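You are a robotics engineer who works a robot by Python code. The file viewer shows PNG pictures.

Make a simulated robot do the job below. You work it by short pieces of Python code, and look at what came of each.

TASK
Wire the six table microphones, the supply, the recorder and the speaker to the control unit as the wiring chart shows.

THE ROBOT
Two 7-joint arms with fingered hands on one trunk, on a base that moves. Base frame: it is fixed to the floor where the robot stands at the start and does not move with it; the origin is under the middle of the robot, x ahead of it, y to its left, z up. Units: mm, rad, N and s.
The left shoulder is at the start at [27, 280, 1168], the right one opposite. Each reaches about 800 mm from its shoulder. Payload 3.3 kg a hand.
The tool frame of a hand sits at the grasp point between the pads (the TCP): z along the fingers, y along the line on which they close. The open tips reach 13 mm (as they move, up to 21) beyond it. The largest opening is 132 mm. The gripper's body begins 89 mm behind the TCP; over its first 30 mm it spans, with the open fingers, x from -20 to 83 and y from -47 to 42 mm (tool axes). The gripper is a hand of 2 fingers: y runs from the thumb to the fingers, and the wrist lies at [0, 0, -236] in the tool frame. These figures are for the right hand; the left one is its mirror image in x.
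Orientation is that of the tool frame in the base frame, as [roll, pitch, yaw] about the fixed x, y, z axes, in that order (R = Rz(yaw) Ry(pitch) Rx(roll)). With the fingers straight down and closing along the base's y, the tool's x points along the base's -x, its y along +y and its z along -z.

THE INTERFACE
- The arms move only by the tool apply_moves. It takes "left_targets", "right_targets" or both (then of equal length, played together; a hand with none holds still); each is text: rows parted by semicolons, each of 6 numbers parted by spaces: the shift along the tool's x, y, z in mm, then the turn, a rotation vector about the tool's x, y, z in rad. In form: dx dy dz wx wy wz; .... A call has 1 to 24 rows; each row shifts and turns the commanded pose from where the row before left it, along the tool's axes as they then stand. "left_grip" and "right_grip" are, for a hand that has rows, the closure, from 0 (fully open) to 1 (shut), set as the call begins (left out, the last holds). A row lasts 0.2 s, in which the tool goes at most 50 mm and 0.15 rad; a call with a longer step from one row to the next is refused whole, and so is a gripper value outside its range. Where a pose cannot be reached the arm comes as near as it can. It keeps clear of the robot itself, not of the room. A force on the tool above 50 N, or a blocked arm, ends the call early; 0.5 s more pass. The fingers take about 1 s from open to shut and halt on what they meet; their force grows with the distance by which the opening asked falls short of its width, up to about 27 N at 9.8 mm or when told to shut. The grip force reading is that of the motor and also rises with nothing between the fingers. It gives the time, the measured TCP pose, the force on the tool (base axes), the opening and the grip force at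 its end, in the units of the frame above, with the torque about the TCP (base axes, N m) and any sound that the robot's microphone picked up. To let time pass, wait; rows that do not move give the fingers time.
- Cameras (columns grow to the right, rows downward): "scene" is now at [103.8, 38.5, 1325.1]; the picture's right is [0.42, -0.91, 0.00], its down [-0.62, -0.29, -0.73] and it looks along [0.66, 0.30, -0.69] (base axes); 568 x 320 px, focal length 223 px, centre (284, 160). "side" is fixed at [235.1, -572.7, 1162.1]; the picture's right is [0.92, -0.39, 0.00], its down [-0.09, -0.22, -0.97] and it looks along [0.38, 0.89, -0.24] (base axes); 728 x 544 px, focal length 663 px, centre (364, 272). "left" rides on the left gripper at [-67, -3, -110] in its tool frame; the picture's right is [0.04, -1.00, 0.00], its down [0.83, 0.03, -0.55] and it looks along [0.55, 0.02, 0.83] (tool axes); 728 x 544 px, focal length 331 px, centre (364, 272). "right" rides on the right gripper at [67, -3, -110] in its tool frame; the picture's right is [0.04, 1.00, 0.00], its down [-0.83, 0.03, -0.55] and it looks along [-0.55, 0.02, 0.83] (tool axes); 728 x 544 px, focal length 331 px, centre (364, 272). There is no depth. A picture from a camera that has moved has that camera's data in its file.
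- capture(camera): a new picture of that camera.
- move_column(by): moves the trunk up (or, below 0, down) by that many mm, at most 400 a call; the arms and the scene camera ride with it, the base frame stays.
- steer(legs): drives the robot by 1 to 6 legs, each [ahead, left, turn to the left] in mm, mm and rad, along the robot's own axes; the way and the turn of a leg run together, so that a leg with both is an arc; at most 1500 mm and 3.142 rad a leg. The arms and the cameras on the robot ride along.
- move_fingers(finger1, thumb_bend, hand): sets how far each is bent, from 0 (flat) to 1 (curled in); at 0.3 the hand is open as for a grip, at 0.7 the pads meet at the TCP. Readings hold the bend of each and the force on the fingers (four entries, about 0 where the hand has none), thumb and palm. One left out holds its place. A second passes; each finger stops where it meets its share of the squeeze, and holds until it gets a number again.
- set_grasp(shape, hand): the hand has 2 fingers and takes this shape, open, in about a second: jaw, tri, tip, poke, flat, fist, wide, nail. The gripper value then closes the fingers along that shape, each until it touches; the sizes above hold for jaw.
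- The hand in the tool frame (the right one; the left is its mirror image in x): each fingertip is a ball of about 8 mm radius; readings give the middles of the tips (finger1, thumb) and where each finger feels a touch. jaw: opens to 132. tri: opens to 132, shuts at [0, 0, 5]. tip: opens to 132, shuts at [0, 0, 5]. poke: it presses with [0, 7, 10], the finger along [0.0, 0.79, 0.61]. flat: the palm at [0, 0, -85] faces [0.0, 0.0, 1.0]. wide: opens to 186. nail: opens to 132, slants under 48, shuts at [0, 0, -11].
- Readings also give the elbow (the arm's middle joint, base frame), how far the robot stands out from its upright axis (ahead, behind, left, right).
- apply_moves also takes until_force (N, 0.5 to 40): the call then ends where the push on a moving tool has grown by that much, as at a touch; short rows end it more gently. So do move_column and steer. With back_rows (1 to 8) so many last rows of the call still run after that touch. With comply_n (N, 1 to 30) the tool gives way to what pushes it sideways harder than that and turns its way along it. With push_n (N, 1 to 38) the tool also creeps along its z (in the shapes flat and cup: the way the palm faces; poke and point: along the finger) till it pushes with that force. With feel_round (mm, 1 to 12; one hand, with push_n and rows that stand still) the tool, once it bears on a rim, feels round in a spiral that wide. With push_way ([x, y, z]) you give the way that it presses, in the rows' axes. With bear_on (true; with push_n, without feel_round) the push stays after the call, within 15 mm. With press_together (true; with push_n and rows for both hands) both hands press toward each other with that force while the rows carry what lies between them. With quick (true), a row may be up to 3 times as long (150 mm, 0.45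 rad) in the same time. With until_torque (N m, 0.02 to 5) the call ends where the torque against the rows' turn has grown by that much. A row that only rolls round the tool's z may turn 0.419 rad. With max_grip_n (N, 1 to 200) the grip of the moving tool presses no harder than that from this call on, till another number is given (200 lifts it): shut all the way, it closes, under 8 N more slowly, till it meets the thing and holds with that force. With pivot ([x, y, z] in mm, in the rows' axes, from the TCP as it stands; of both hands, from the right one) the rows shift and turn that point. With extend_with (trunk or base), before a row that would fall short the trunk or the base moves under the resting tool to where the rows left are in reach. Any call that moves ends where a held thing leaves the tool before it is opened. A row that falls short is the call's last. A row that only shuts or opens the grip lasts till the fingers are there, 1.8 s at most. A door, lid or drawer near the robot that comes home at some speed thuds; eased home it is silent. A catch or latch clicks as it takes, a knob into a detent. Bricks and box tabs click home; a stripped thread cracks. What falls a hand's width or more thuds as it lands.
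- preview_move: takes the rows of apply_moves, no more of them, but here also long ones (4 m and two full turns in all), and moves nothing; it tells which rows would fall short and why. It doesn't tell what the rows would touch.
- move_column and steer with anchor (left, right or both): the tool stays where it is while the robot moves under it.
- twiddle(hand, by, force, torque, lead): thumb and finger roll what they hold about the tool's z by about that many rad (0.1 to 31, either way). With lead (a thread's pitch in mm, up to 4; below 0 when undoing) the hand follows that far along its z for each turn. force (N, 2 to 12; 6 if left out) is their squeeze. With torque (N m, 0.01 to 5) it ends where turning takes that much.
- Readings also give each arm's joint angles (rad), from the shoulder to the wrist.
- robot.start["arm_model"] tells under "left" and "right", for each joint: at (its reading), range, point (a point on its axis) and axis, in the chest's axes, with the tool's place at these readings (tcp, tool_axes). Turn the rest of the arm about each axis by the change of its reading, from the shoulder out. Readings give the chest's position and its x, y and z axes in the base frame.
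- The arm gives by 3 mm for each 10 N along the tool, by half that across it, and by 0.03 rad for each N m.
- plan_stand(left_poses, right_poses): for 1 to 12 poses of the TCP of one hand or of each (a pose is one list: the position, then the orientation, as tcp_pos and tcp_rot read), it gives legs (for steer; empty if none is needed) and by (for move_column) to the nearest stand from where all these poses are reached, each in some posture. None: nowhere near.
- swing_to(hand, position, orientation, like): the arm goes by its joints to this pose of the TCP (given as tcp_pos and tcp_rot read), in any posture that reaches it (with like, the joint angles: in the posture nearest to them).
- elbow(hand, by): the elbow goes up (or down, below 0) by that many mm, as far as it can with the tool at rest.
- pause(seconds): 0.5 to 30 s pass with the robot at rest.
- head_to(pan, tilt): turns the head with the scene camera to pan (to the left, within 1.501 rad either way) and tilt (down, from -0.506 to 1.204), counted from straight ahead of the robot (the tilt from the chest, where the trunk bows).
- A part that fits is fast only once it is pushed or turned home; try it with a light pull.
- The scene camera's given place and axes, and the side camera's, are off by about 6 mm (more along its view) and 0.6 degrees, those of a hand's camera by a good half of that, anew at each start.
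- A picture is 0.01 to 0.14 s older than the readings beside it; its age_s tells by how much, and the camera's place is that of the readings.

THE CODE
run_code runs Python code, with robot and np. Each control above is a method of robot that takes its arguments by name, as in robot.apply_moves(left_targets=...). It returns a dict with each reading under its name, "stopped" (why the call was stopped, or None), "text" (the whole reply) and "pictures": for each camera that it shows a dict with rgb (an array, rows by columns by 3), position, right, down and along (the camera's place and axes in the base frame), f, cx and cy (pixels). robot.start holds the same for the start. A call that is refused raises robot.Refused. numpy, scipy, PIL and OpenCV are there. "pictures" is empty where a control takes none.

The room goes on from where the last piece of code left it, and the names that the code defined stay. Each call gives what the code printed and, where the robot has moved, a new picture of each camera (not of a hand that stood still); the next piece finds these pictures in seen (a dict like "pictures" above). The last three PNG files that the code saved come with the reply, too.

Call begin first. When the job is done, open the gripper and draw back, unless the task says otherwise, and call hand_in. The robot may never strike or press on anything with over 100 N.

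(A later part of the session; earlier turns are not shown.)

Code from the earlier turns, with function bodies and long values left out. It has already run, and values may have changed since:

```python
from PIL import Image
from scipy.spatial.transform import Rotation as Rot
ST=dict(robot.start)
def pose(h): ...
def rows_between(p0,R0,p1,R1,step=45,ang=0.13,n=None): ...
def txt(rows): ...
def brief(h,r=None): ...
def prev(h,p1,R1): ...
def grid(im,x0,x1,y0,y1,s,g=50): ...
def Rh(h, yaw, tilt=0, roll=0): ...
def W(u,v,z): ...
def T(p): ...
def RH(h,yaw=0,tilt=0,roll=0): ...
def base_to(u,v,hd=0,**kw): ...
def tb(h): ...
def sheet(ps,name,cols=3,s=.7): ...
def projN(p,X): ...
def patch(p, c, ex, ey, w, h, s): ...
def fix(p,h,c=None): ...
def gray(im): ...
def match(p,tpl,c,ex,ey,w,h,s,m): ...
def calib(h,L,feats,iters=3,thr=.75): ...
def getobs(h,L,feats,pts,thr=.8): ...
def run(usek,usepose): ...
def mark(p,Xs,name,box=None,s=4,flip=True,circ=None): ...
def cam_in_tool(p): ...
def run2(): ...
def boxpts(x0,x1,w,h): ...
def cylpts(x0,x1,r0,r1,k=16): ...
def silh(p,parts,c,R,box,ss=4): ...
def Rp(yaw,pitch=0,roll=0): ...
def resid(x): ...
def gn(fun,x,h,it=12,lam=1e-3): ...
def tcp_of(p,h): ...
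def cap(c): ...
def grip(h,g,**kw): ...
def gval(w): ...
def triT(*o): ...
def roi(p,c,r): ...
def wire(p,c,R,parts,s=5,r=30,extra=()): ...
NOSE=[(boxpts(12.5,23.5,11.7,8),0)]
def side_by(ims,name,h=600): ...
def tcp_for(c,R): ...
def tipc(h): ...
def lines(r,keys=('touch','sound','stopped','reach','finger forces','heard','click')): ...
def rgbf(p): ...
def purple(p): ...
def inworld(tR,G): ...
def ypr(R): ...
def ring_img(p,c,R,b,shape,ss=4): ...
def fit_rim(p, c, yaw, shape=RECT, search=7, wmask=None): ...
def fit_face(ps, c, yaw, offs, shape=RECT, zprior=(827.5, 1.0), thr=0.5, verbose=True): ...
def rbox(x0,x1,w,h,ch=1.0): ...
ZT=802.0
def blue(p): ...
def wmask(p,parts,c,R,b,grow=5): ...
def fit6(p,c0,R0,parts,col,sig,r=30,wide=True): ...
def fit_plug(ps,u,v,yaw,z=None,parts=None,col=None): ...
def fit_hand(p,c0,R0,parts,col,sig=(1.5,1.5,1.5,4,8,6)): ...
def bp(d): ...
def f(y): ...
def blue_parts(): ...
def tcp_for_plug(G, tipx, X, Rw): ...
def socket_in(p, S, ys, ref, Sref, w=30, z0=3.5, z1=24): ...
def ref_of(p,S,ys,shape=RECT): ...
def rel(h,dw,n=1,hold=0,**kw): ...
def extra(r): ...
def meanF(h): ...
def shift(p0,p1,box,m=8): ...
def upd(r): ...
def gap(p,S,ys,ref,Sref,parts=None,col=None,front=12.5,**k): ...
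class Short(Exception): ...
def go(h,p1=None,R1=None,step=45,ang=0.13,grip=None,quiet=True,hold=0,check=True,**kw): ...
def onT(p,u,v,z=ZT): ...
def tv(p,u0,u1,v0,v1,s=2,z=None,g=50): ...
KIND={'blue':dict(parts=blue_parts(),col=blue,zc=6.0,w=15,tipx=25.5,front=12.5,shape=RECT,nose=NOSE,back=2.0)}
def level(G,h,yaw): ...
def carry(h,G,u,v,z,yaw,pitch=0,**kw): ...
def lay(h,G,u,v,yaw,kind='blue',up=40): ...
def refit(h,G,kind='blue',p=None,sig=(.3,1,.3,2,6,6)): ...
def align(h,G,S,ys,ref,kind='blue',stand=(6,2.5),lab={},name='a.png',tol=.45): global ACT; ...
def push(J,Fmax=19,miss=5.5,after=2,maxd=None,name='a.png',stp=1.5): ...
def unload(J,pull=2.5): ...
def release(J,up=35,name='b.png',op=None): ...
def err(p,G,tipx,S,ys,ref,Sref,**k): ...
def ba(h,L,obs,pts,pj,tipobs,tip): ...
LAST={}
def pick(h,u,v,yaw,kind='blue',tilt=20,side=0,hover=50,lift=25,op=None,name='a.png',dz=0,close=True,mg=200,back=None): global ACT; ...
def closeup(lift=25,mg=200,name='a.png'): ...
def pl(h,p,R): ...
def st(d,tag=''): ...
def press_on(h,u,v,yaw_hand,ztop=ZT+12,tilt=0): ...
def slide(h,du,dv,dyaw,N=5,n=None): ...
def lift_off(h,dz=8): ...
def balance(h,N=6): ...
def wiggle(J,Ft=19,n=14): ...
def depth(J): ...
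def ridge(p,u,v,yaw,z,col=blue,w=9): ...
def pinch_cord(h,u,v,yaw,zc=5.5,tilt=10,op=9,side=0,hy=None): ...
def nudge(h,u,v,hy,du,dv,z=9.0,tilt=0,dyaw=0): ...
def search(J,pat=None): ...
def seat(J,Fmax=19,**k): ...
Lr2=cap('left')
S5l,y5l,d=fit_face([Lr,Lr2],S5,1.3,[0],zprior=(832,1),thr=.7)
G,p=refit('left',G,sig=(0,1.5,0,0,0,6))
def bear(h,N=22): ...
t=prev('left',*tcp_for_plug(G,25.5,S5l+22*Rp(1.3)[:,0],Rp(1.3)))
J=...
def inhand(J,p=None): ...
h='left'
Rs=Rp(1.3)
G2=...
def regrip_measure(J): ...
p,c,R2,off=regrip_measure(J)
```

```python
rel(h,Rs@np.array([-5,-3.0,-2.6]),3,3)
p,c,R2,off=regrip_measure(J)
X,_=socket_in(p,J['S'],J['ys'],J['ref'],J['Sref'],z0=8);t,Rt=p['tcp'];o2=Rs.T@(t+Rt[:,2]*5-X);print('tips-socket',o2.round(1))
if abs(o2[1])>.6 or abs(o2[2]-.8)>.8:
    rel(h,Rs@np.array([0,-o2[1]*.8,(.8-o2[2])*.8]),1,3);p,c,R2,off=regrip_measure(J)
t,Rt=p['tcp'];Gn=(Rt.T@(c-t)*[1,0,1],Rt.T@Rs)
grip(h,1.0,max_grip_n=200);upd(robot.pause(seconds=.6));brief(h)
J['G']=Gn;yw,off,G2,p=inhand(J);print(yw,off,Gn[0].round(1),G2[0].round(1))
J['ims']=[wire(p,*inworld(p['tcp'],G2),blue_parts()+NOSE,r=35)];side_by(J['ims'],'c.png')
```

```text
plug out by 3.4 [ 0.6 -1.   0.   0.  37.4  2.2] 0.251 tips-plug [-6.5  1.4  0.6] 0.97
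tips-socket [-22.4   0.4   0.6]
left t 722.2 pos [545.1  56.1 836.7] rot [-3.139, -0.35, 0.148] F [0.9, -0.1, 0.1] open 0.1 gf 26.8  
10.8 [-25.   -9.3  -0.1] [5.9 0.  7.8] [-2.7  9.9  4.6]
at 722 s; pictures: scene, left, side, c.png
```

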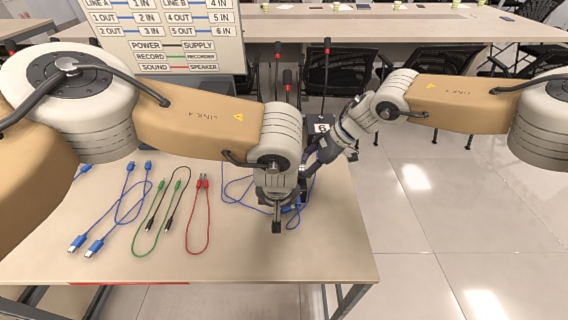

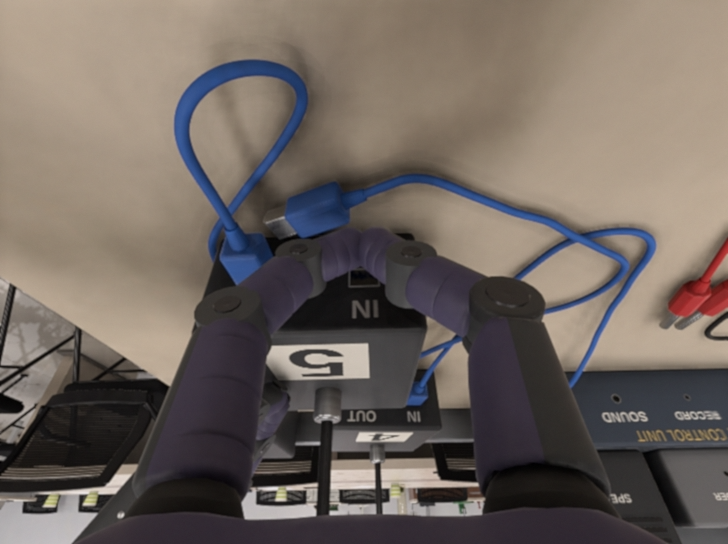

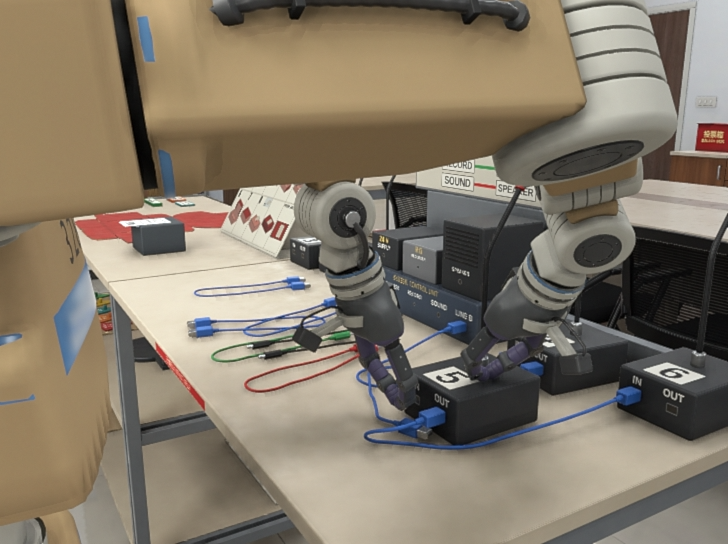

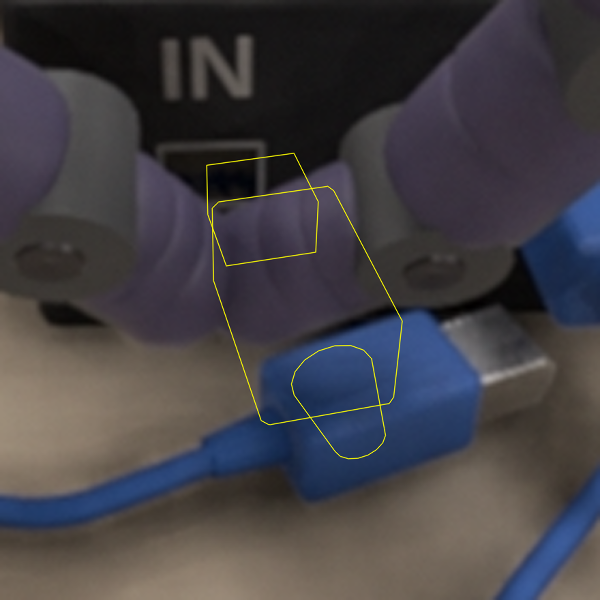

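```python
tb('left');tb('right')
p0,R0=pose('left')
go('left',p0+W(-15,0,35),R0,step=10,hold=2,grip=gval(30),check=False)
pl=cap('left')
Image.fromarray(pl['rgb']).save('a.png')
Image.fromarray(tv(pl,470,620,-130,70,4,ZT+6,25)).save('b.png')
```

```text
left T [547.8 -13.6 836.7] F [ 0.9 -0.2  0.1] J [1.777, -0.199, -1.953, 1.426, -1.215, -0.127, 1.66]
right T [633.3 -67.6 870.8] F [ 5.  -0.7 21.8] J [1.7, 0.215, -2.011, 1.091, -0.613, 0.539, -0.335]
at 724 s; pictures: scene, left, side, a.png, b.png
```

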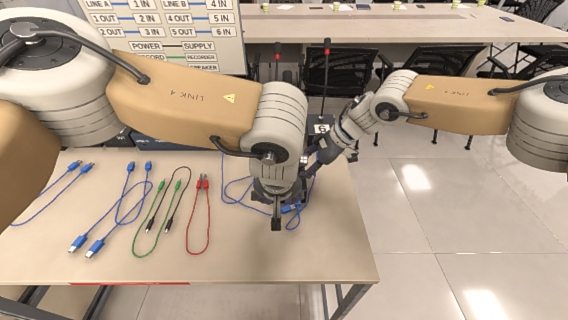

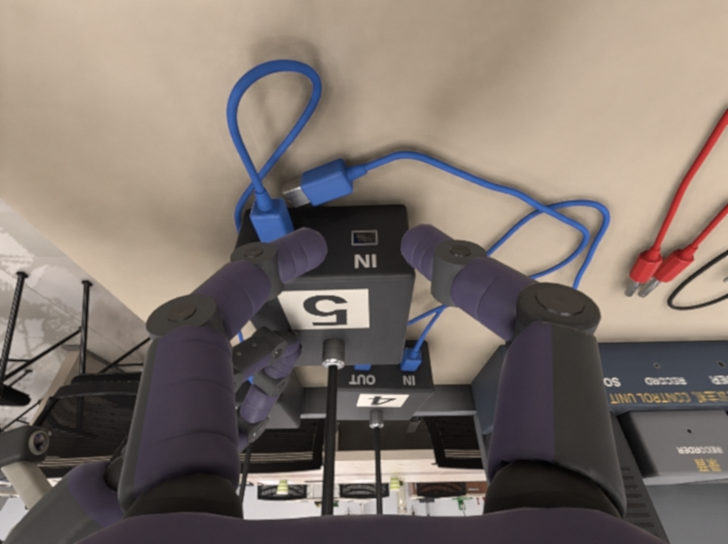

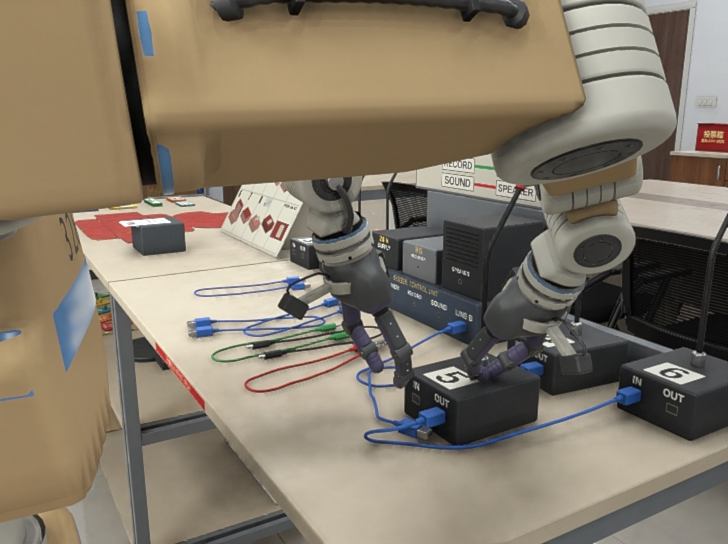

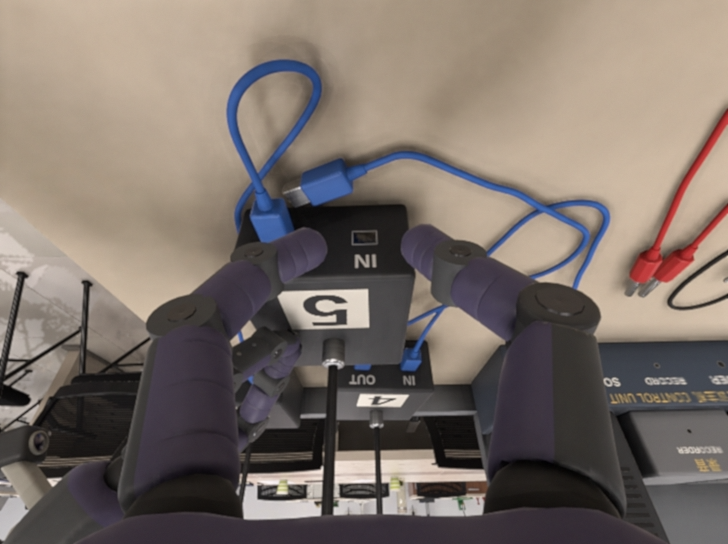

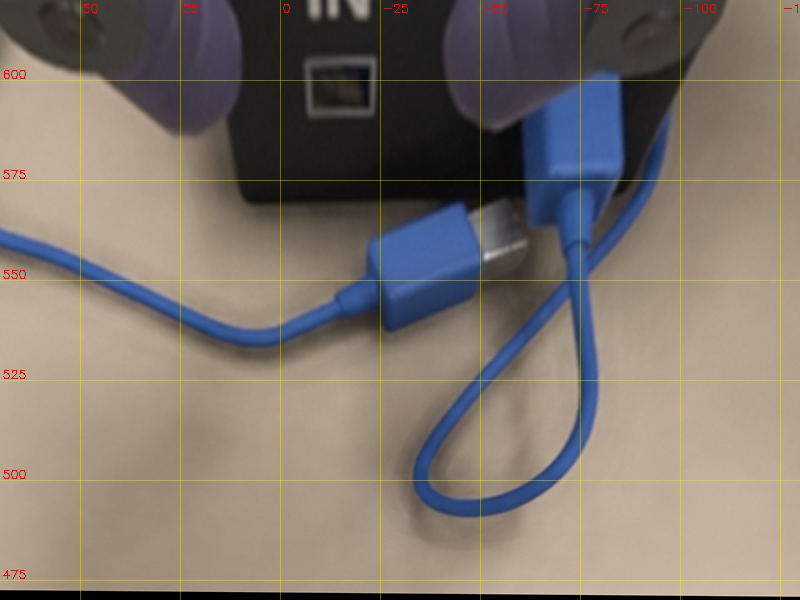

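```python
print(list(ST.keys()))
print(ST['left_fingertips'],ST.get('left_torque'),[ (k,ST[k]) for k in ST if 'torque' in k])
x,e=fit_plug([pl],553,-37,-68);print(x,e)
a=wire(pl,W(x[0],x[1],ZT+6),Rp(x[2]),blue_parts()+NOSE,r=40)
side_by([a,tv(pl,460,780,-110,240,2.5,ZT+3,50)],'a.png',750)
print(NOSE[0][0].min(0),NOSE[0][0].max(0))
```

```text
['stopped', 'text', 'time_s', 'left_tcp_pos', 'left_tcp_rot', 'left_contact_force', 'left_moment', 'left_opening', 'left_gripper_force', 'left_shape', 'left_bend', 'left_finger forces', 'left_fingertips', 'left_joint angles', 'left_elbow', 'right_tcp_pos', 'right_tcp_rot', 'right_contact_force', 'right_moment', 'right_opening', 'right_gripper_force', 'right_shape', 'right_bend', 'right_finger forces', 'right_fingertips', 'right_joint angles', 'right_elbow', 'trunk travel left (down, up)', 'robot x, y, heading', 'stands out', 'chest position', 'chest axes', 'head pan, tilt', 'pictures', 'arm_model', 'right hand out of reach, approached as far as the arm can', "right joints allow a turn about the tool's z of", 'taken', 'stopped in row 9 (right hand)', 'stopped in row 8 (right hand)', 'stopped in row 4 (right hand)', 'stopped in row 7 (right hand)', 'stopped in row 6 (right hand)', "left joints allow a turn about the tool's z of", 'stopped in row 8 (left hand)', 'left_still pressing with', 'stopped in row 3 (left hand)', 'stopped in row 6 (left hand)', 'stopped in row 4 (left hand)', 'stopped in row 5 (left hand)', 'stopped in row 7 (left hand)', 'stopped in row 10 (right hand)', 'right_still pressing with', 'left_mean force', 'right_mean force', 'right_touch']
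[[0.6, 22.1, 4.5], [-0.2, -22.9, 4.2]] None []
[552.89 -35.87 -65.3  808.  ] 0.041
[12.5  -5.85 -4.  ] [23.5   5.85  4.  ]
at 724 s; pictures: a.png
```

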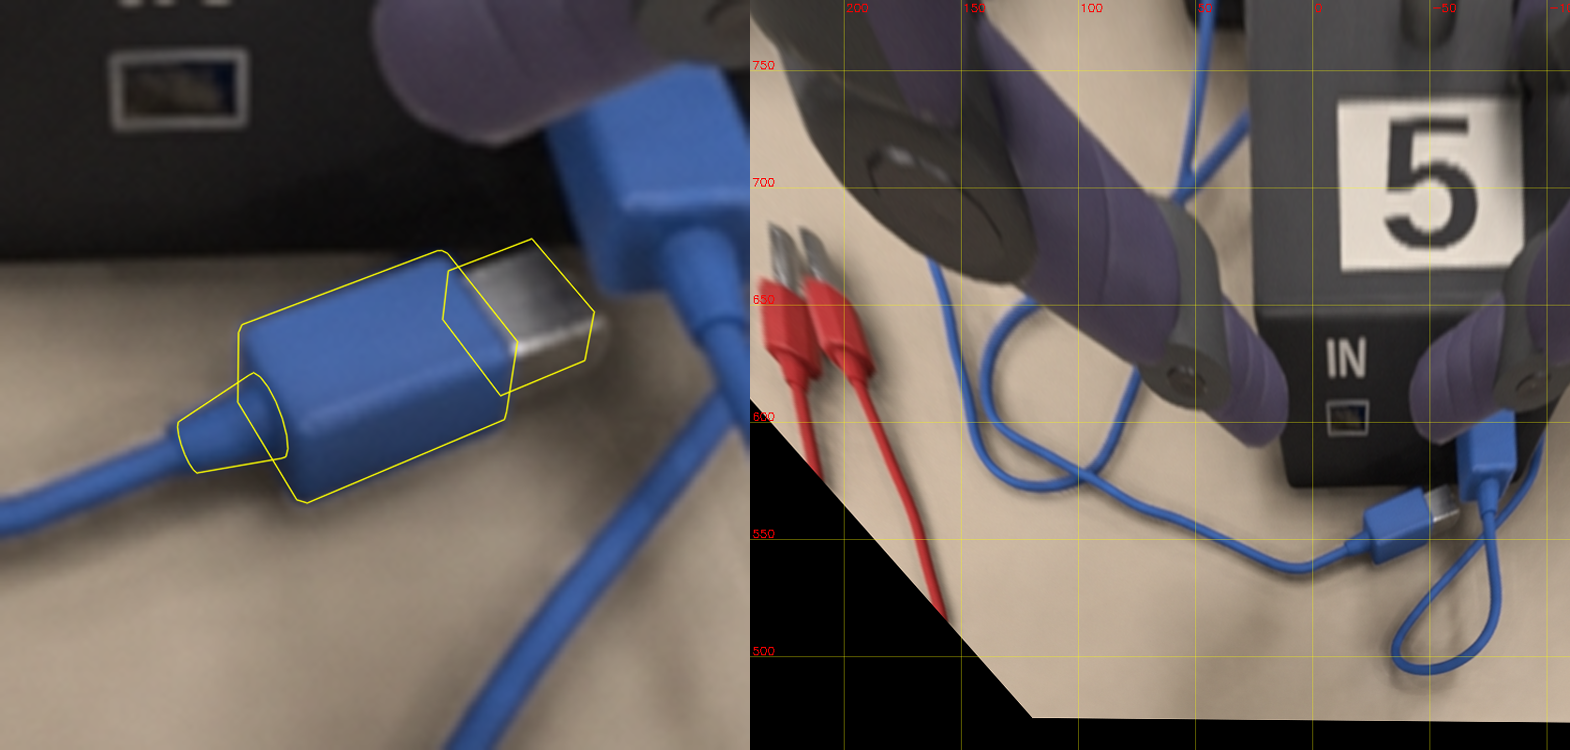

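```python
h='left';ACT=h
p0,R0=pose(h)
go(h,p0+W(-10,30,25),R0,step=20)
R=RH(h,-110,20)
print(prev(h,tcp_for(W(556,52,ZT+65),R),R))
pinch_cord(h,556,52,-113,zc=5,tilt=20,hy=-110)
```

```text
every row is in reach
left fingertips at the last pose, as now bent (base frame): [[522.0, 126.0, 866.0], [567.0, 116.0, 867.0]]
[ 556.4   51.8 -113.6]
cord [ 556.5   51.8 -114.5]
down [556.7  50.2 810.2] True [None, [-4.3, -15.0, 14.4]]
left t 735.1 pos [546.7 123.1 814.4] rot [3.141, -0.348, -1.786] F [-0.1, 0.6, 0.3] open 0.0 gf 7.5  
[0.0, 0.0, 0.1, 0.1, 0.0, 0.0]
at 735 s; pictures: scene, left, side, a.png
```

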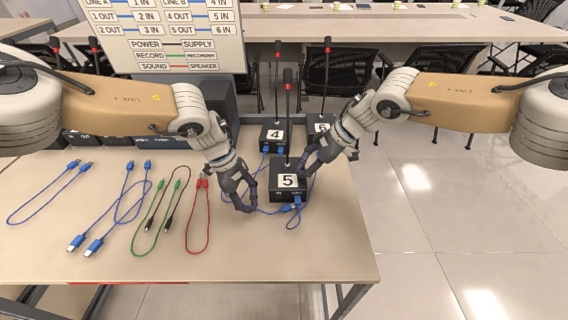

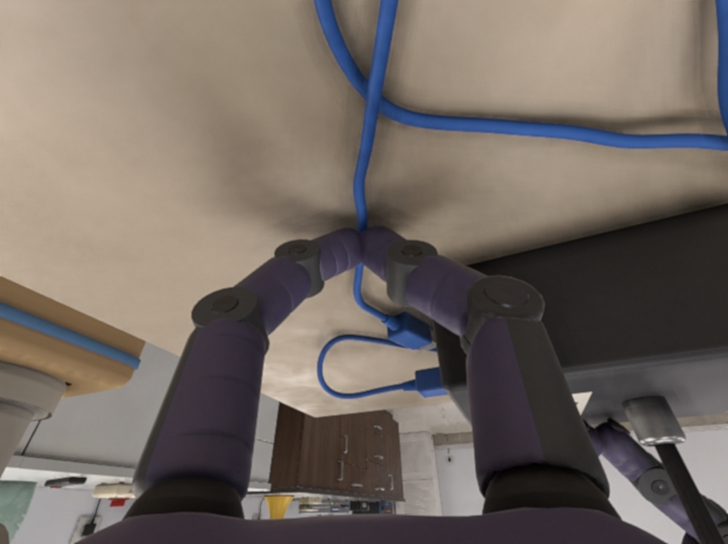

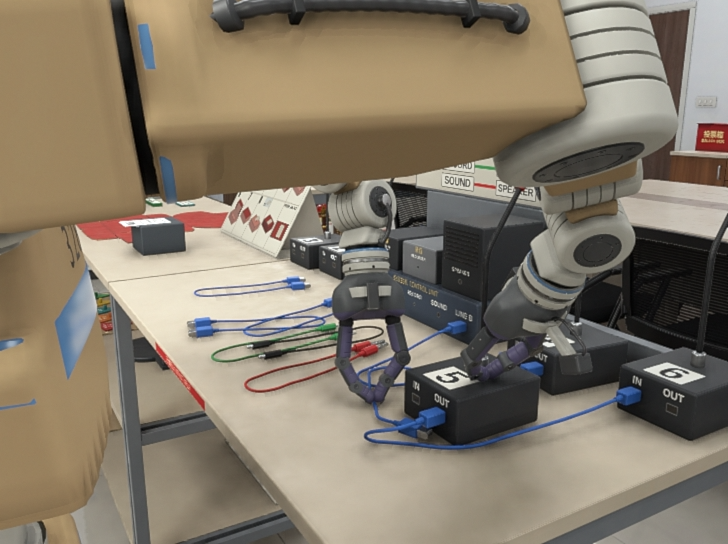

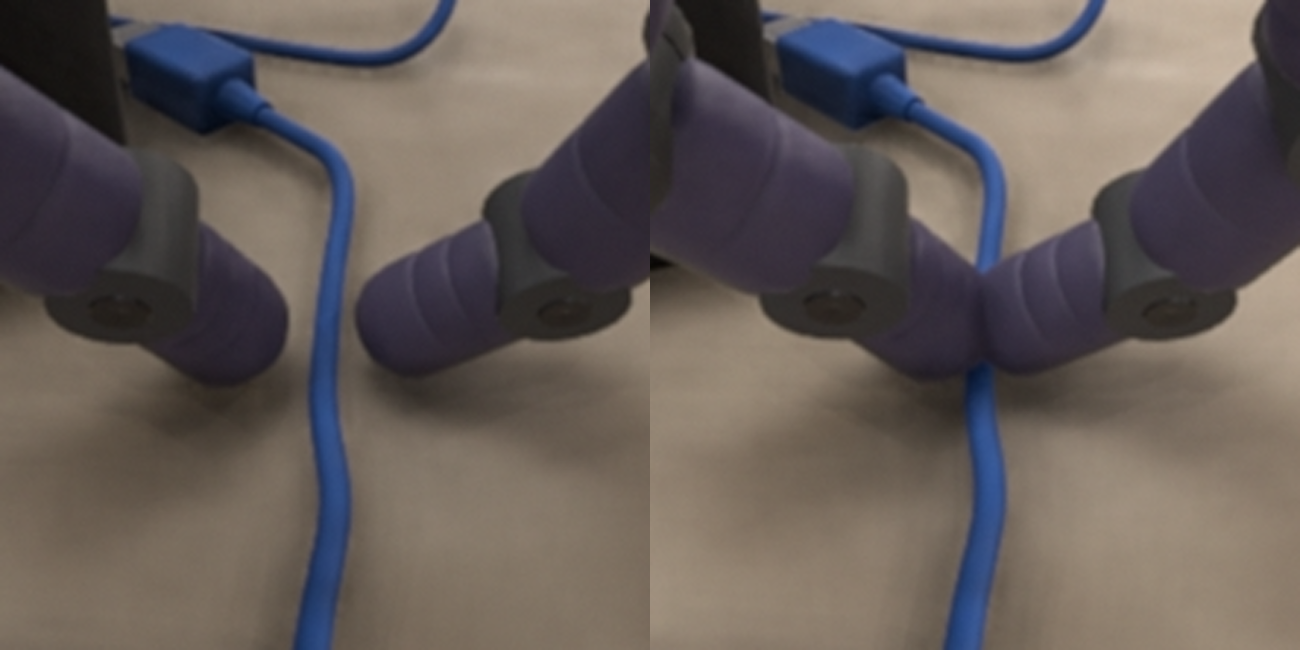

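```python
def slide(h,du,dv,dyaw=0,N=2,step=5):
    p0,R0=pose(h);R1=Rot.from_euler('z',dyaw,degrees=True).as_matrix()@R0
    pw=(R0.T@np.array([0,0,-1.])).round(4).tolist()
    upd(robot.apply_moves(**{h+'_targets':txt([np.zeros(6)]*3)},push_n=N,push_way=pw))
    p0,_=pose(h)
    rows=rows_between(p0,R0,p0+W(du,dv,0),R1,step,.06)
    r=upd(robot.apply_moves(**{h+'_targets':txt(rows[:24])},push_n=N,push_way=pw));print(T(tipc(h)).round(1),r['stopped'],ST[h+'_finger forces'],T(meanF(h)).round(1))
slide('left',-38,45,12,N=2.5)
p=cap('left');Image.fromarray(tv(p,460,640,-80,160,3.5,ZT+5,25)).save('b.png')
```

```text
[519.8  96.3 809.9] None [0.0, 0.1, 0.0, 0.1, 0.1, 0.0] [ 0.3 -1.3  2.8]
at 739 s; pictures: scene, left, side, b.png
```

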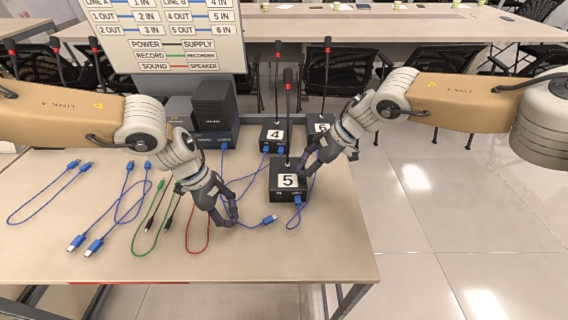

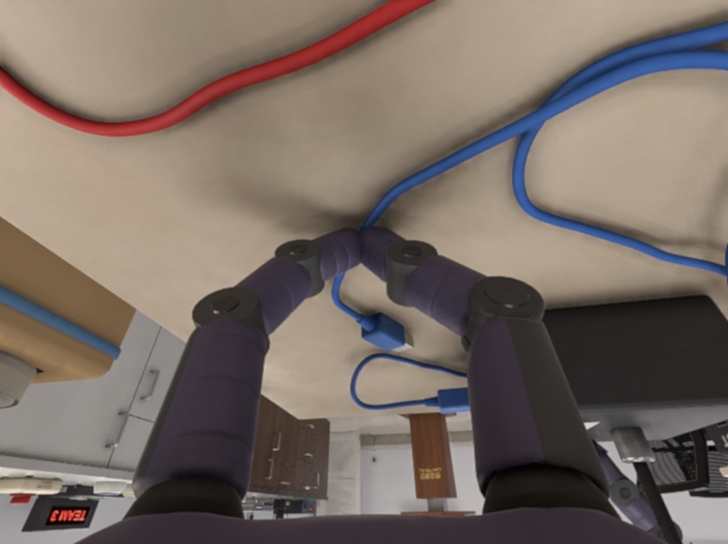

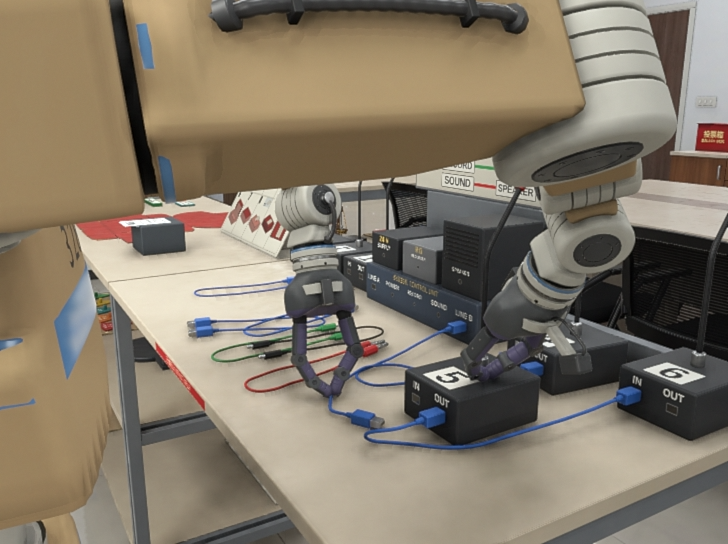

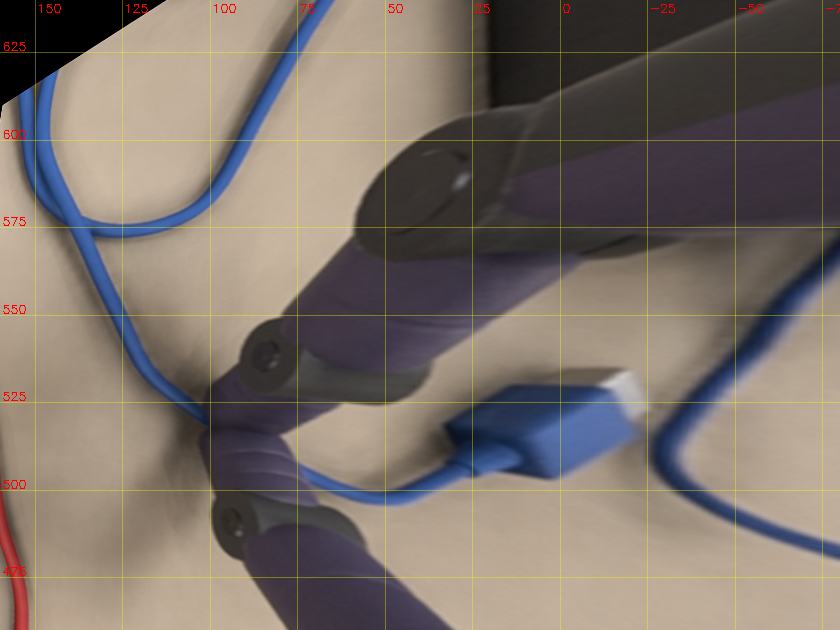

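```python
h='left'
grip(h,gval(20),max_grip_n=200);lift_off(h,30)
go(h,pose(h)[0]+[0,0,25],None,step=15,hold=2)
R=RH(h,-62,20)
go(h,tcp_for(W(515,10,ZT+60),R),R,grip=gval(26),hold=4,step=30)
p=cap(h);x,e=fit_plug([p],518,6,-60);print(x,e)
side_by([wire(p,W(x[0],x[1],ZT+6),Rp(x[2]),blue_parts()+NOSE,r=50),tv(p,440,620,-80,160,3,ZT+5,25)],'a.png')
```

```text
[510.57  10.21 -79.9  808.  ] 0.064
at 745 s; pictures: scene, left, side, a.png
```

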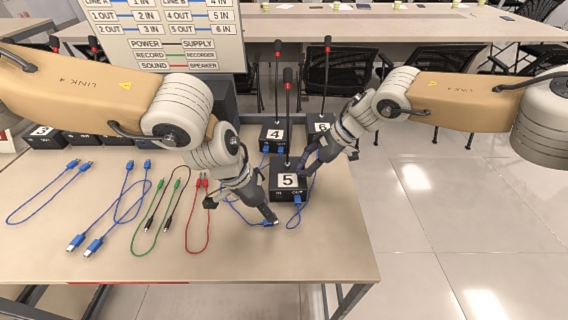

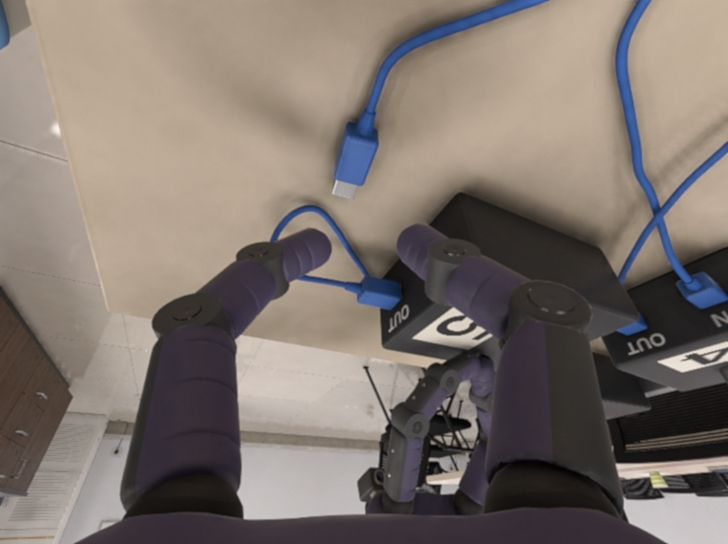

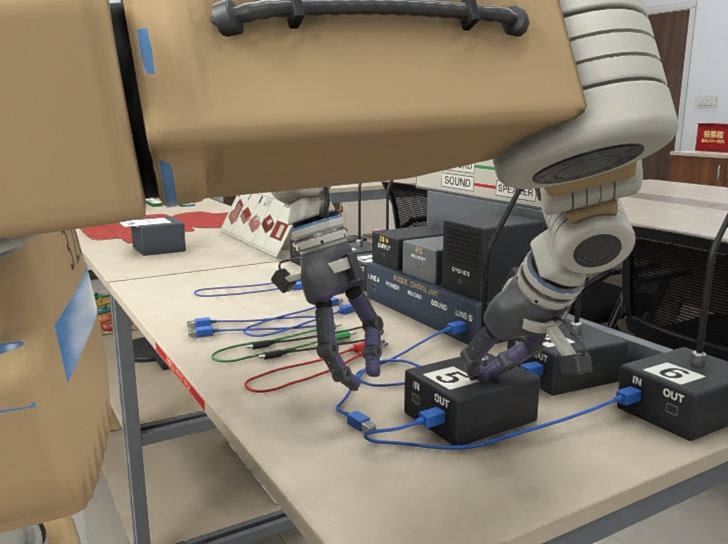

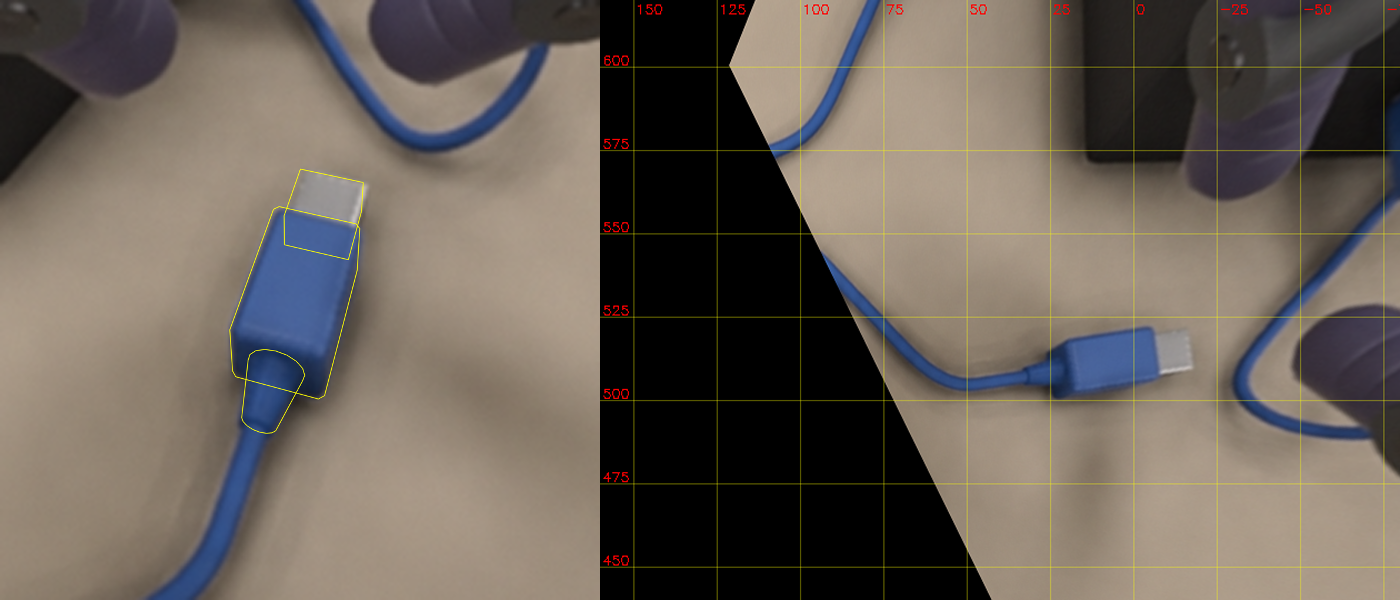

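```python
G0=pick('left',510.6,10.2,-80,close=False,back=0)
p=LAST['p'];x=LAST['x']
c,R,xx,e=fit6(p,W(x[0],x[1],x[3]),Rp(x[2]),blue_parts(),blue,[3,3,2,30,5,10],wide=False);print(xx,e,ypr(R))
side_by([mark(p,[],None,roi(p,c,30),6),wire(p,c,R,blue_parts()+NOSE,r=30)],'b.png')
```

```text
fit1 [508.44  10.71 -81.3  808.  ] 0.047
fit2 [509.86   9.81 -81.1  808.  ] 0.044
down: tip z 810.4 True [None, [-5.0, -23.8, 15.4]]
fit3 [510.79  10.07 -81.   808.16] 0.051 tips-plug [0.7 0.9 2.5]
[ 2.4 -0.1 -2.2 -0.1  1.   0.1] 0.041 [-80.9  -1.   -0.1]
at 750 s; pictures: scene, left, side, a.png, b.png
```

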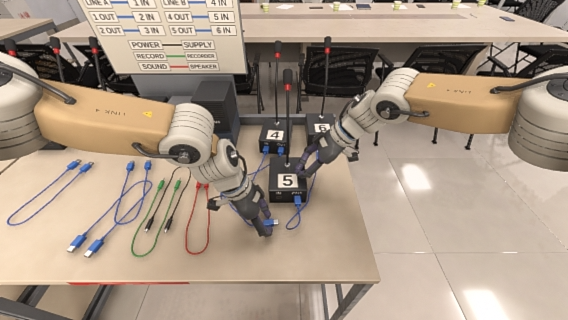

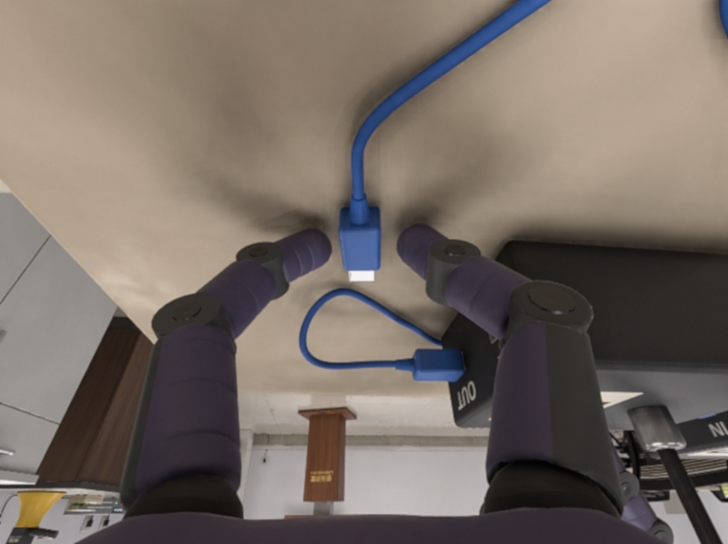

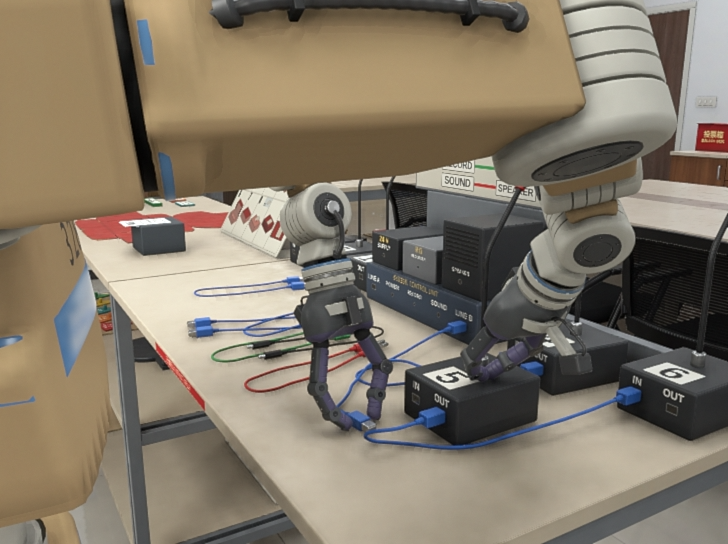

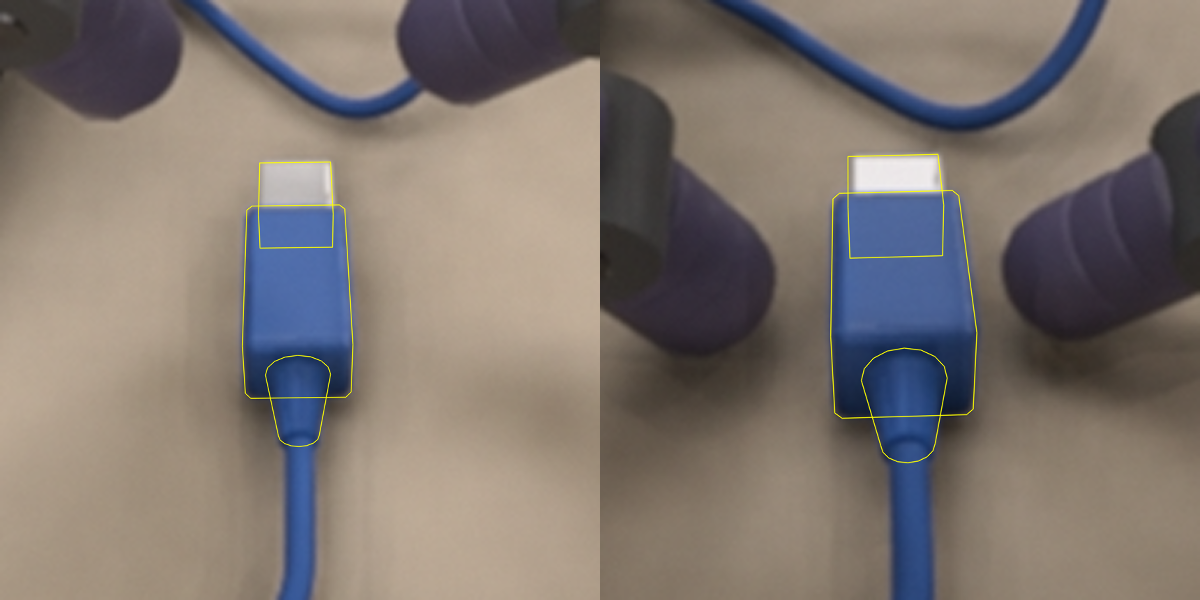

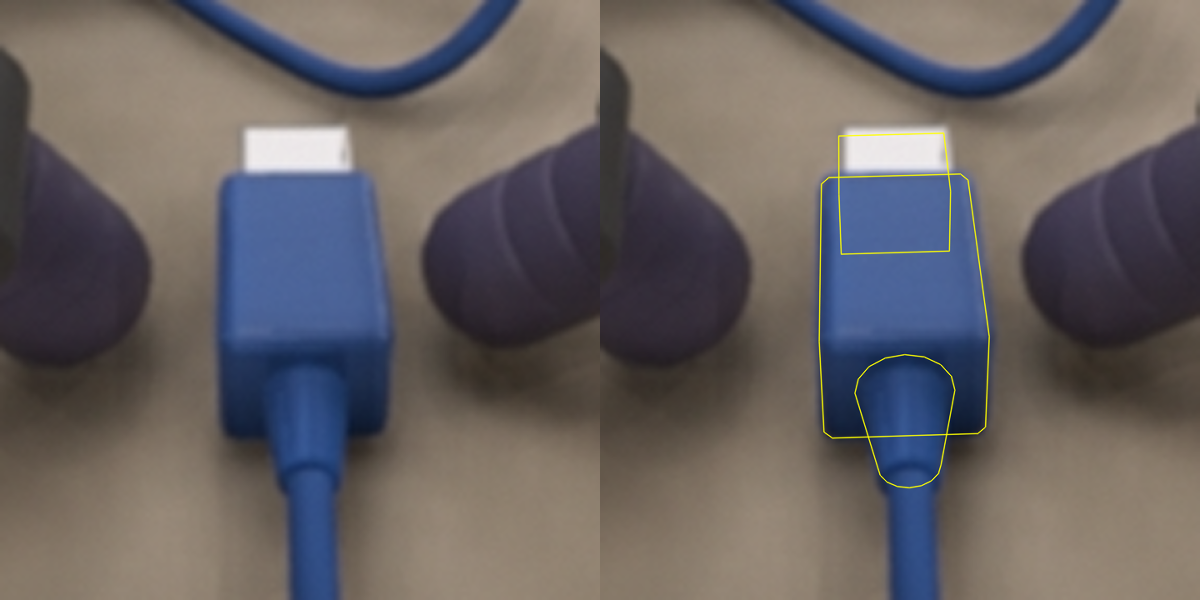

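```python
h='left'
G=closeup(lift=24)
print(ST['left_fingertips'],ST['left_moment'])
carry(h,G,505,0,836,-40,step=15,ang=.1)
carry(h,G,520,-15,832,1.3,step=15,ang=.1,hold=3)
G2,p=refit(h,G,sig=(0,1.5,0,0,0,6));c,R=inworld(p['tcp'],G2);print(G2[2:],ypr(R),T(c))
c3,R3,xx,e=fit6(p,c,R,blue_parts(),blue,[1,1.5,1,6,8,6],wide=False);print(xx,e,ypr(R3))
print(ST['left_fingertips'],ST['left_moment'],T(meanF(h)))
side_by([mark(p,[],None,roi(p,c,50),5),wire(p,c,R,blue_parts()+NOSE,r=30)],'b.png')
```

```text
held [-1.5  0.1  7.1] (array([ 0. , -0.3,  0. ,  0. ,  0. ,  0.3]), 0.066) ypr [-80.6  -0.1  -0.1] open 13.2 gf 12.0
[[-0.3, 14.0, 5.0], [0.2, -13.5, 3.6]] [-0.01, -0.01, 0.0]
(array([ 0. , -0. ,  0. ,  0. ,  0. , -0.4]), 0.065) [0.7 0.  0.3] [521.76277578 -15.83701699 829.61953263]
[ 0.9 -0.1  0.4 -0.5  3.1 -0.4] 0.041 [ 0.3 -3.1 -0.2]
[[-0.3, 14.0, 5.0], [0.2, -13.5, 3.6]] [0.0, 0.04, 0.02] [ 0.25432684  0.01782857 -0.08      ]
at 758 s; pictures: scene, left, side, a.png, b.png
```

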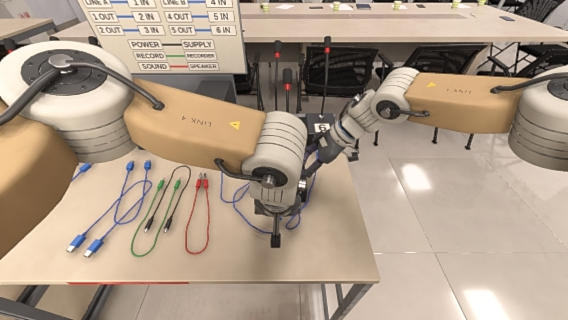

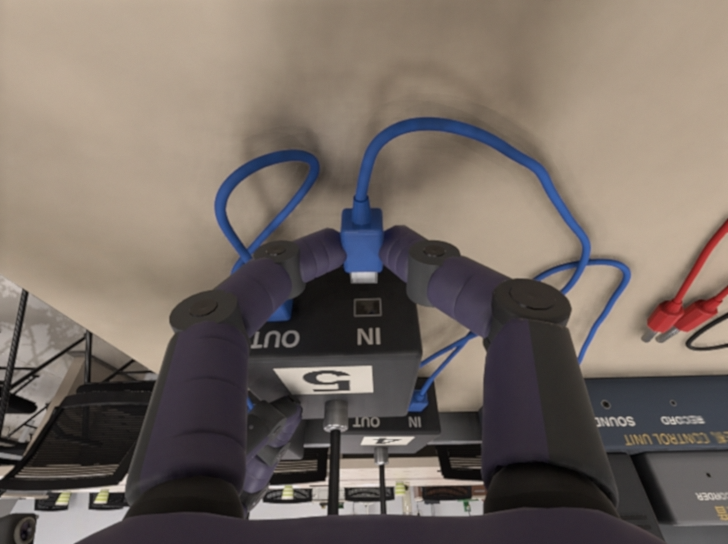

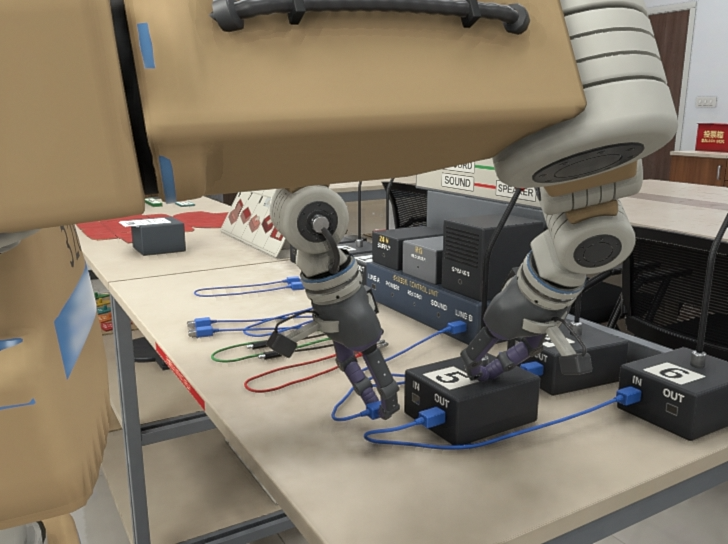

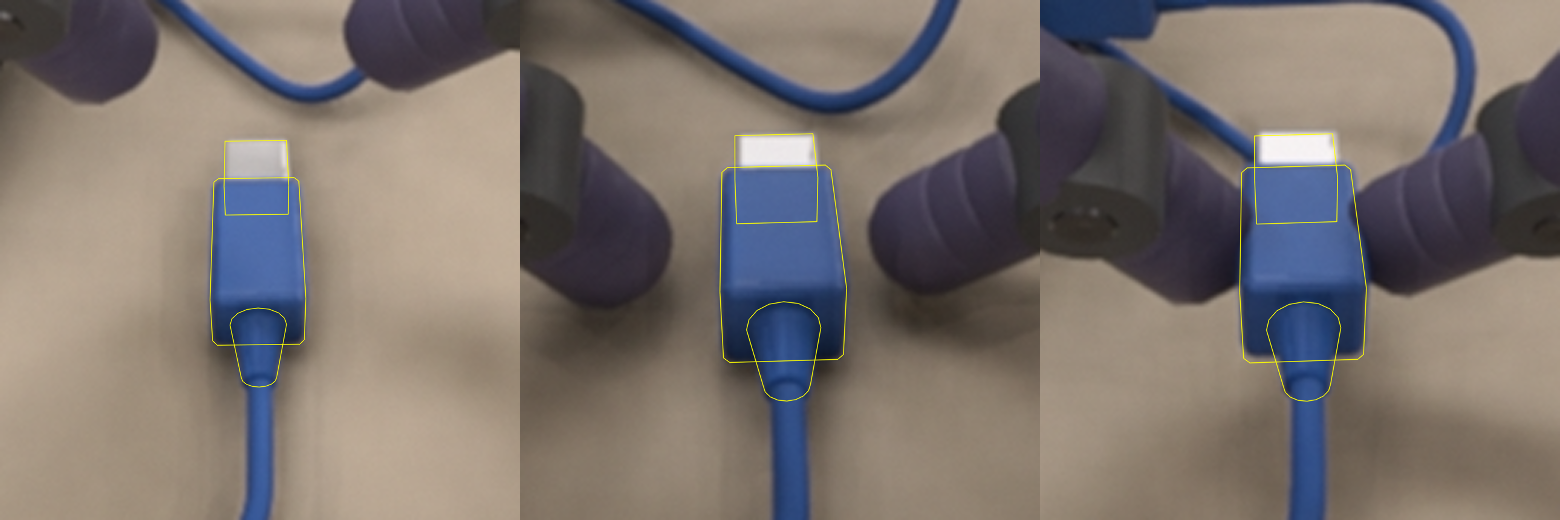

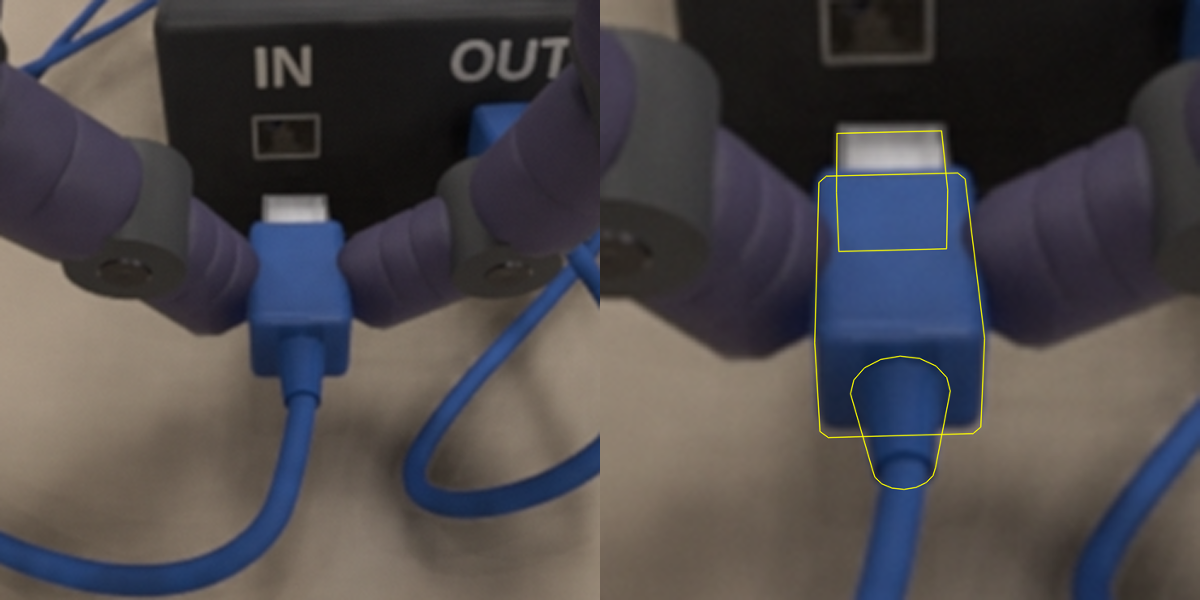

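```python
h='left'
G=fit_hand(p,*inworld(p['tcp'],G2),blue_parts(),blue,(1,1.5,.5,0,0,6));print(G[2:])
S,ys,d=fit_face([p],S5l,1.3,[0])
J=align(h,G,S5l,1.3,Lr2,lab=dict(w=44),tol=.4)
p=cap(h);print(inhand(J,p)[:2])
for i in range(3):
    upd(robot.pause(seconds=.5));print(ST['left_moment'],meanF(h))
Image.fromarray(np.ascontiguousarray(mark(p,[],None,roi(p,S5l-Rp(1.3)[:,0]*15,32),8))).save('b.png')
```

```text
(array([ 1.8, -0.1, -0.5,  0. ,  0. , -0.2]), 0.043)
face [579.6 -14.3 827.5   1.3] n [0.8] chi 0.0 last d [-0. -0.  0.]
align [-5.8 -0.8 -0.9] 0.94
align [-5.9 -0.3  0.3] 0.94
align [-5.9 -0.3  0.3] 0.94
align [-3.4 -0.1  0.3] 0.9
(np.float64(0.4), array([-29.2,  -0.1,   0.6]))
[-0.01, -0.03, 0.0] [ 0.11 -0.08  0.42]
[0.01, -0.01, 0.0] [0.07 0.05 0.14]
[-0.02, -0.02, 0.01] [ 0.25 -0.4  -0.08]
at 763 s; pictures: scene, left, side, a.png, b.png
```

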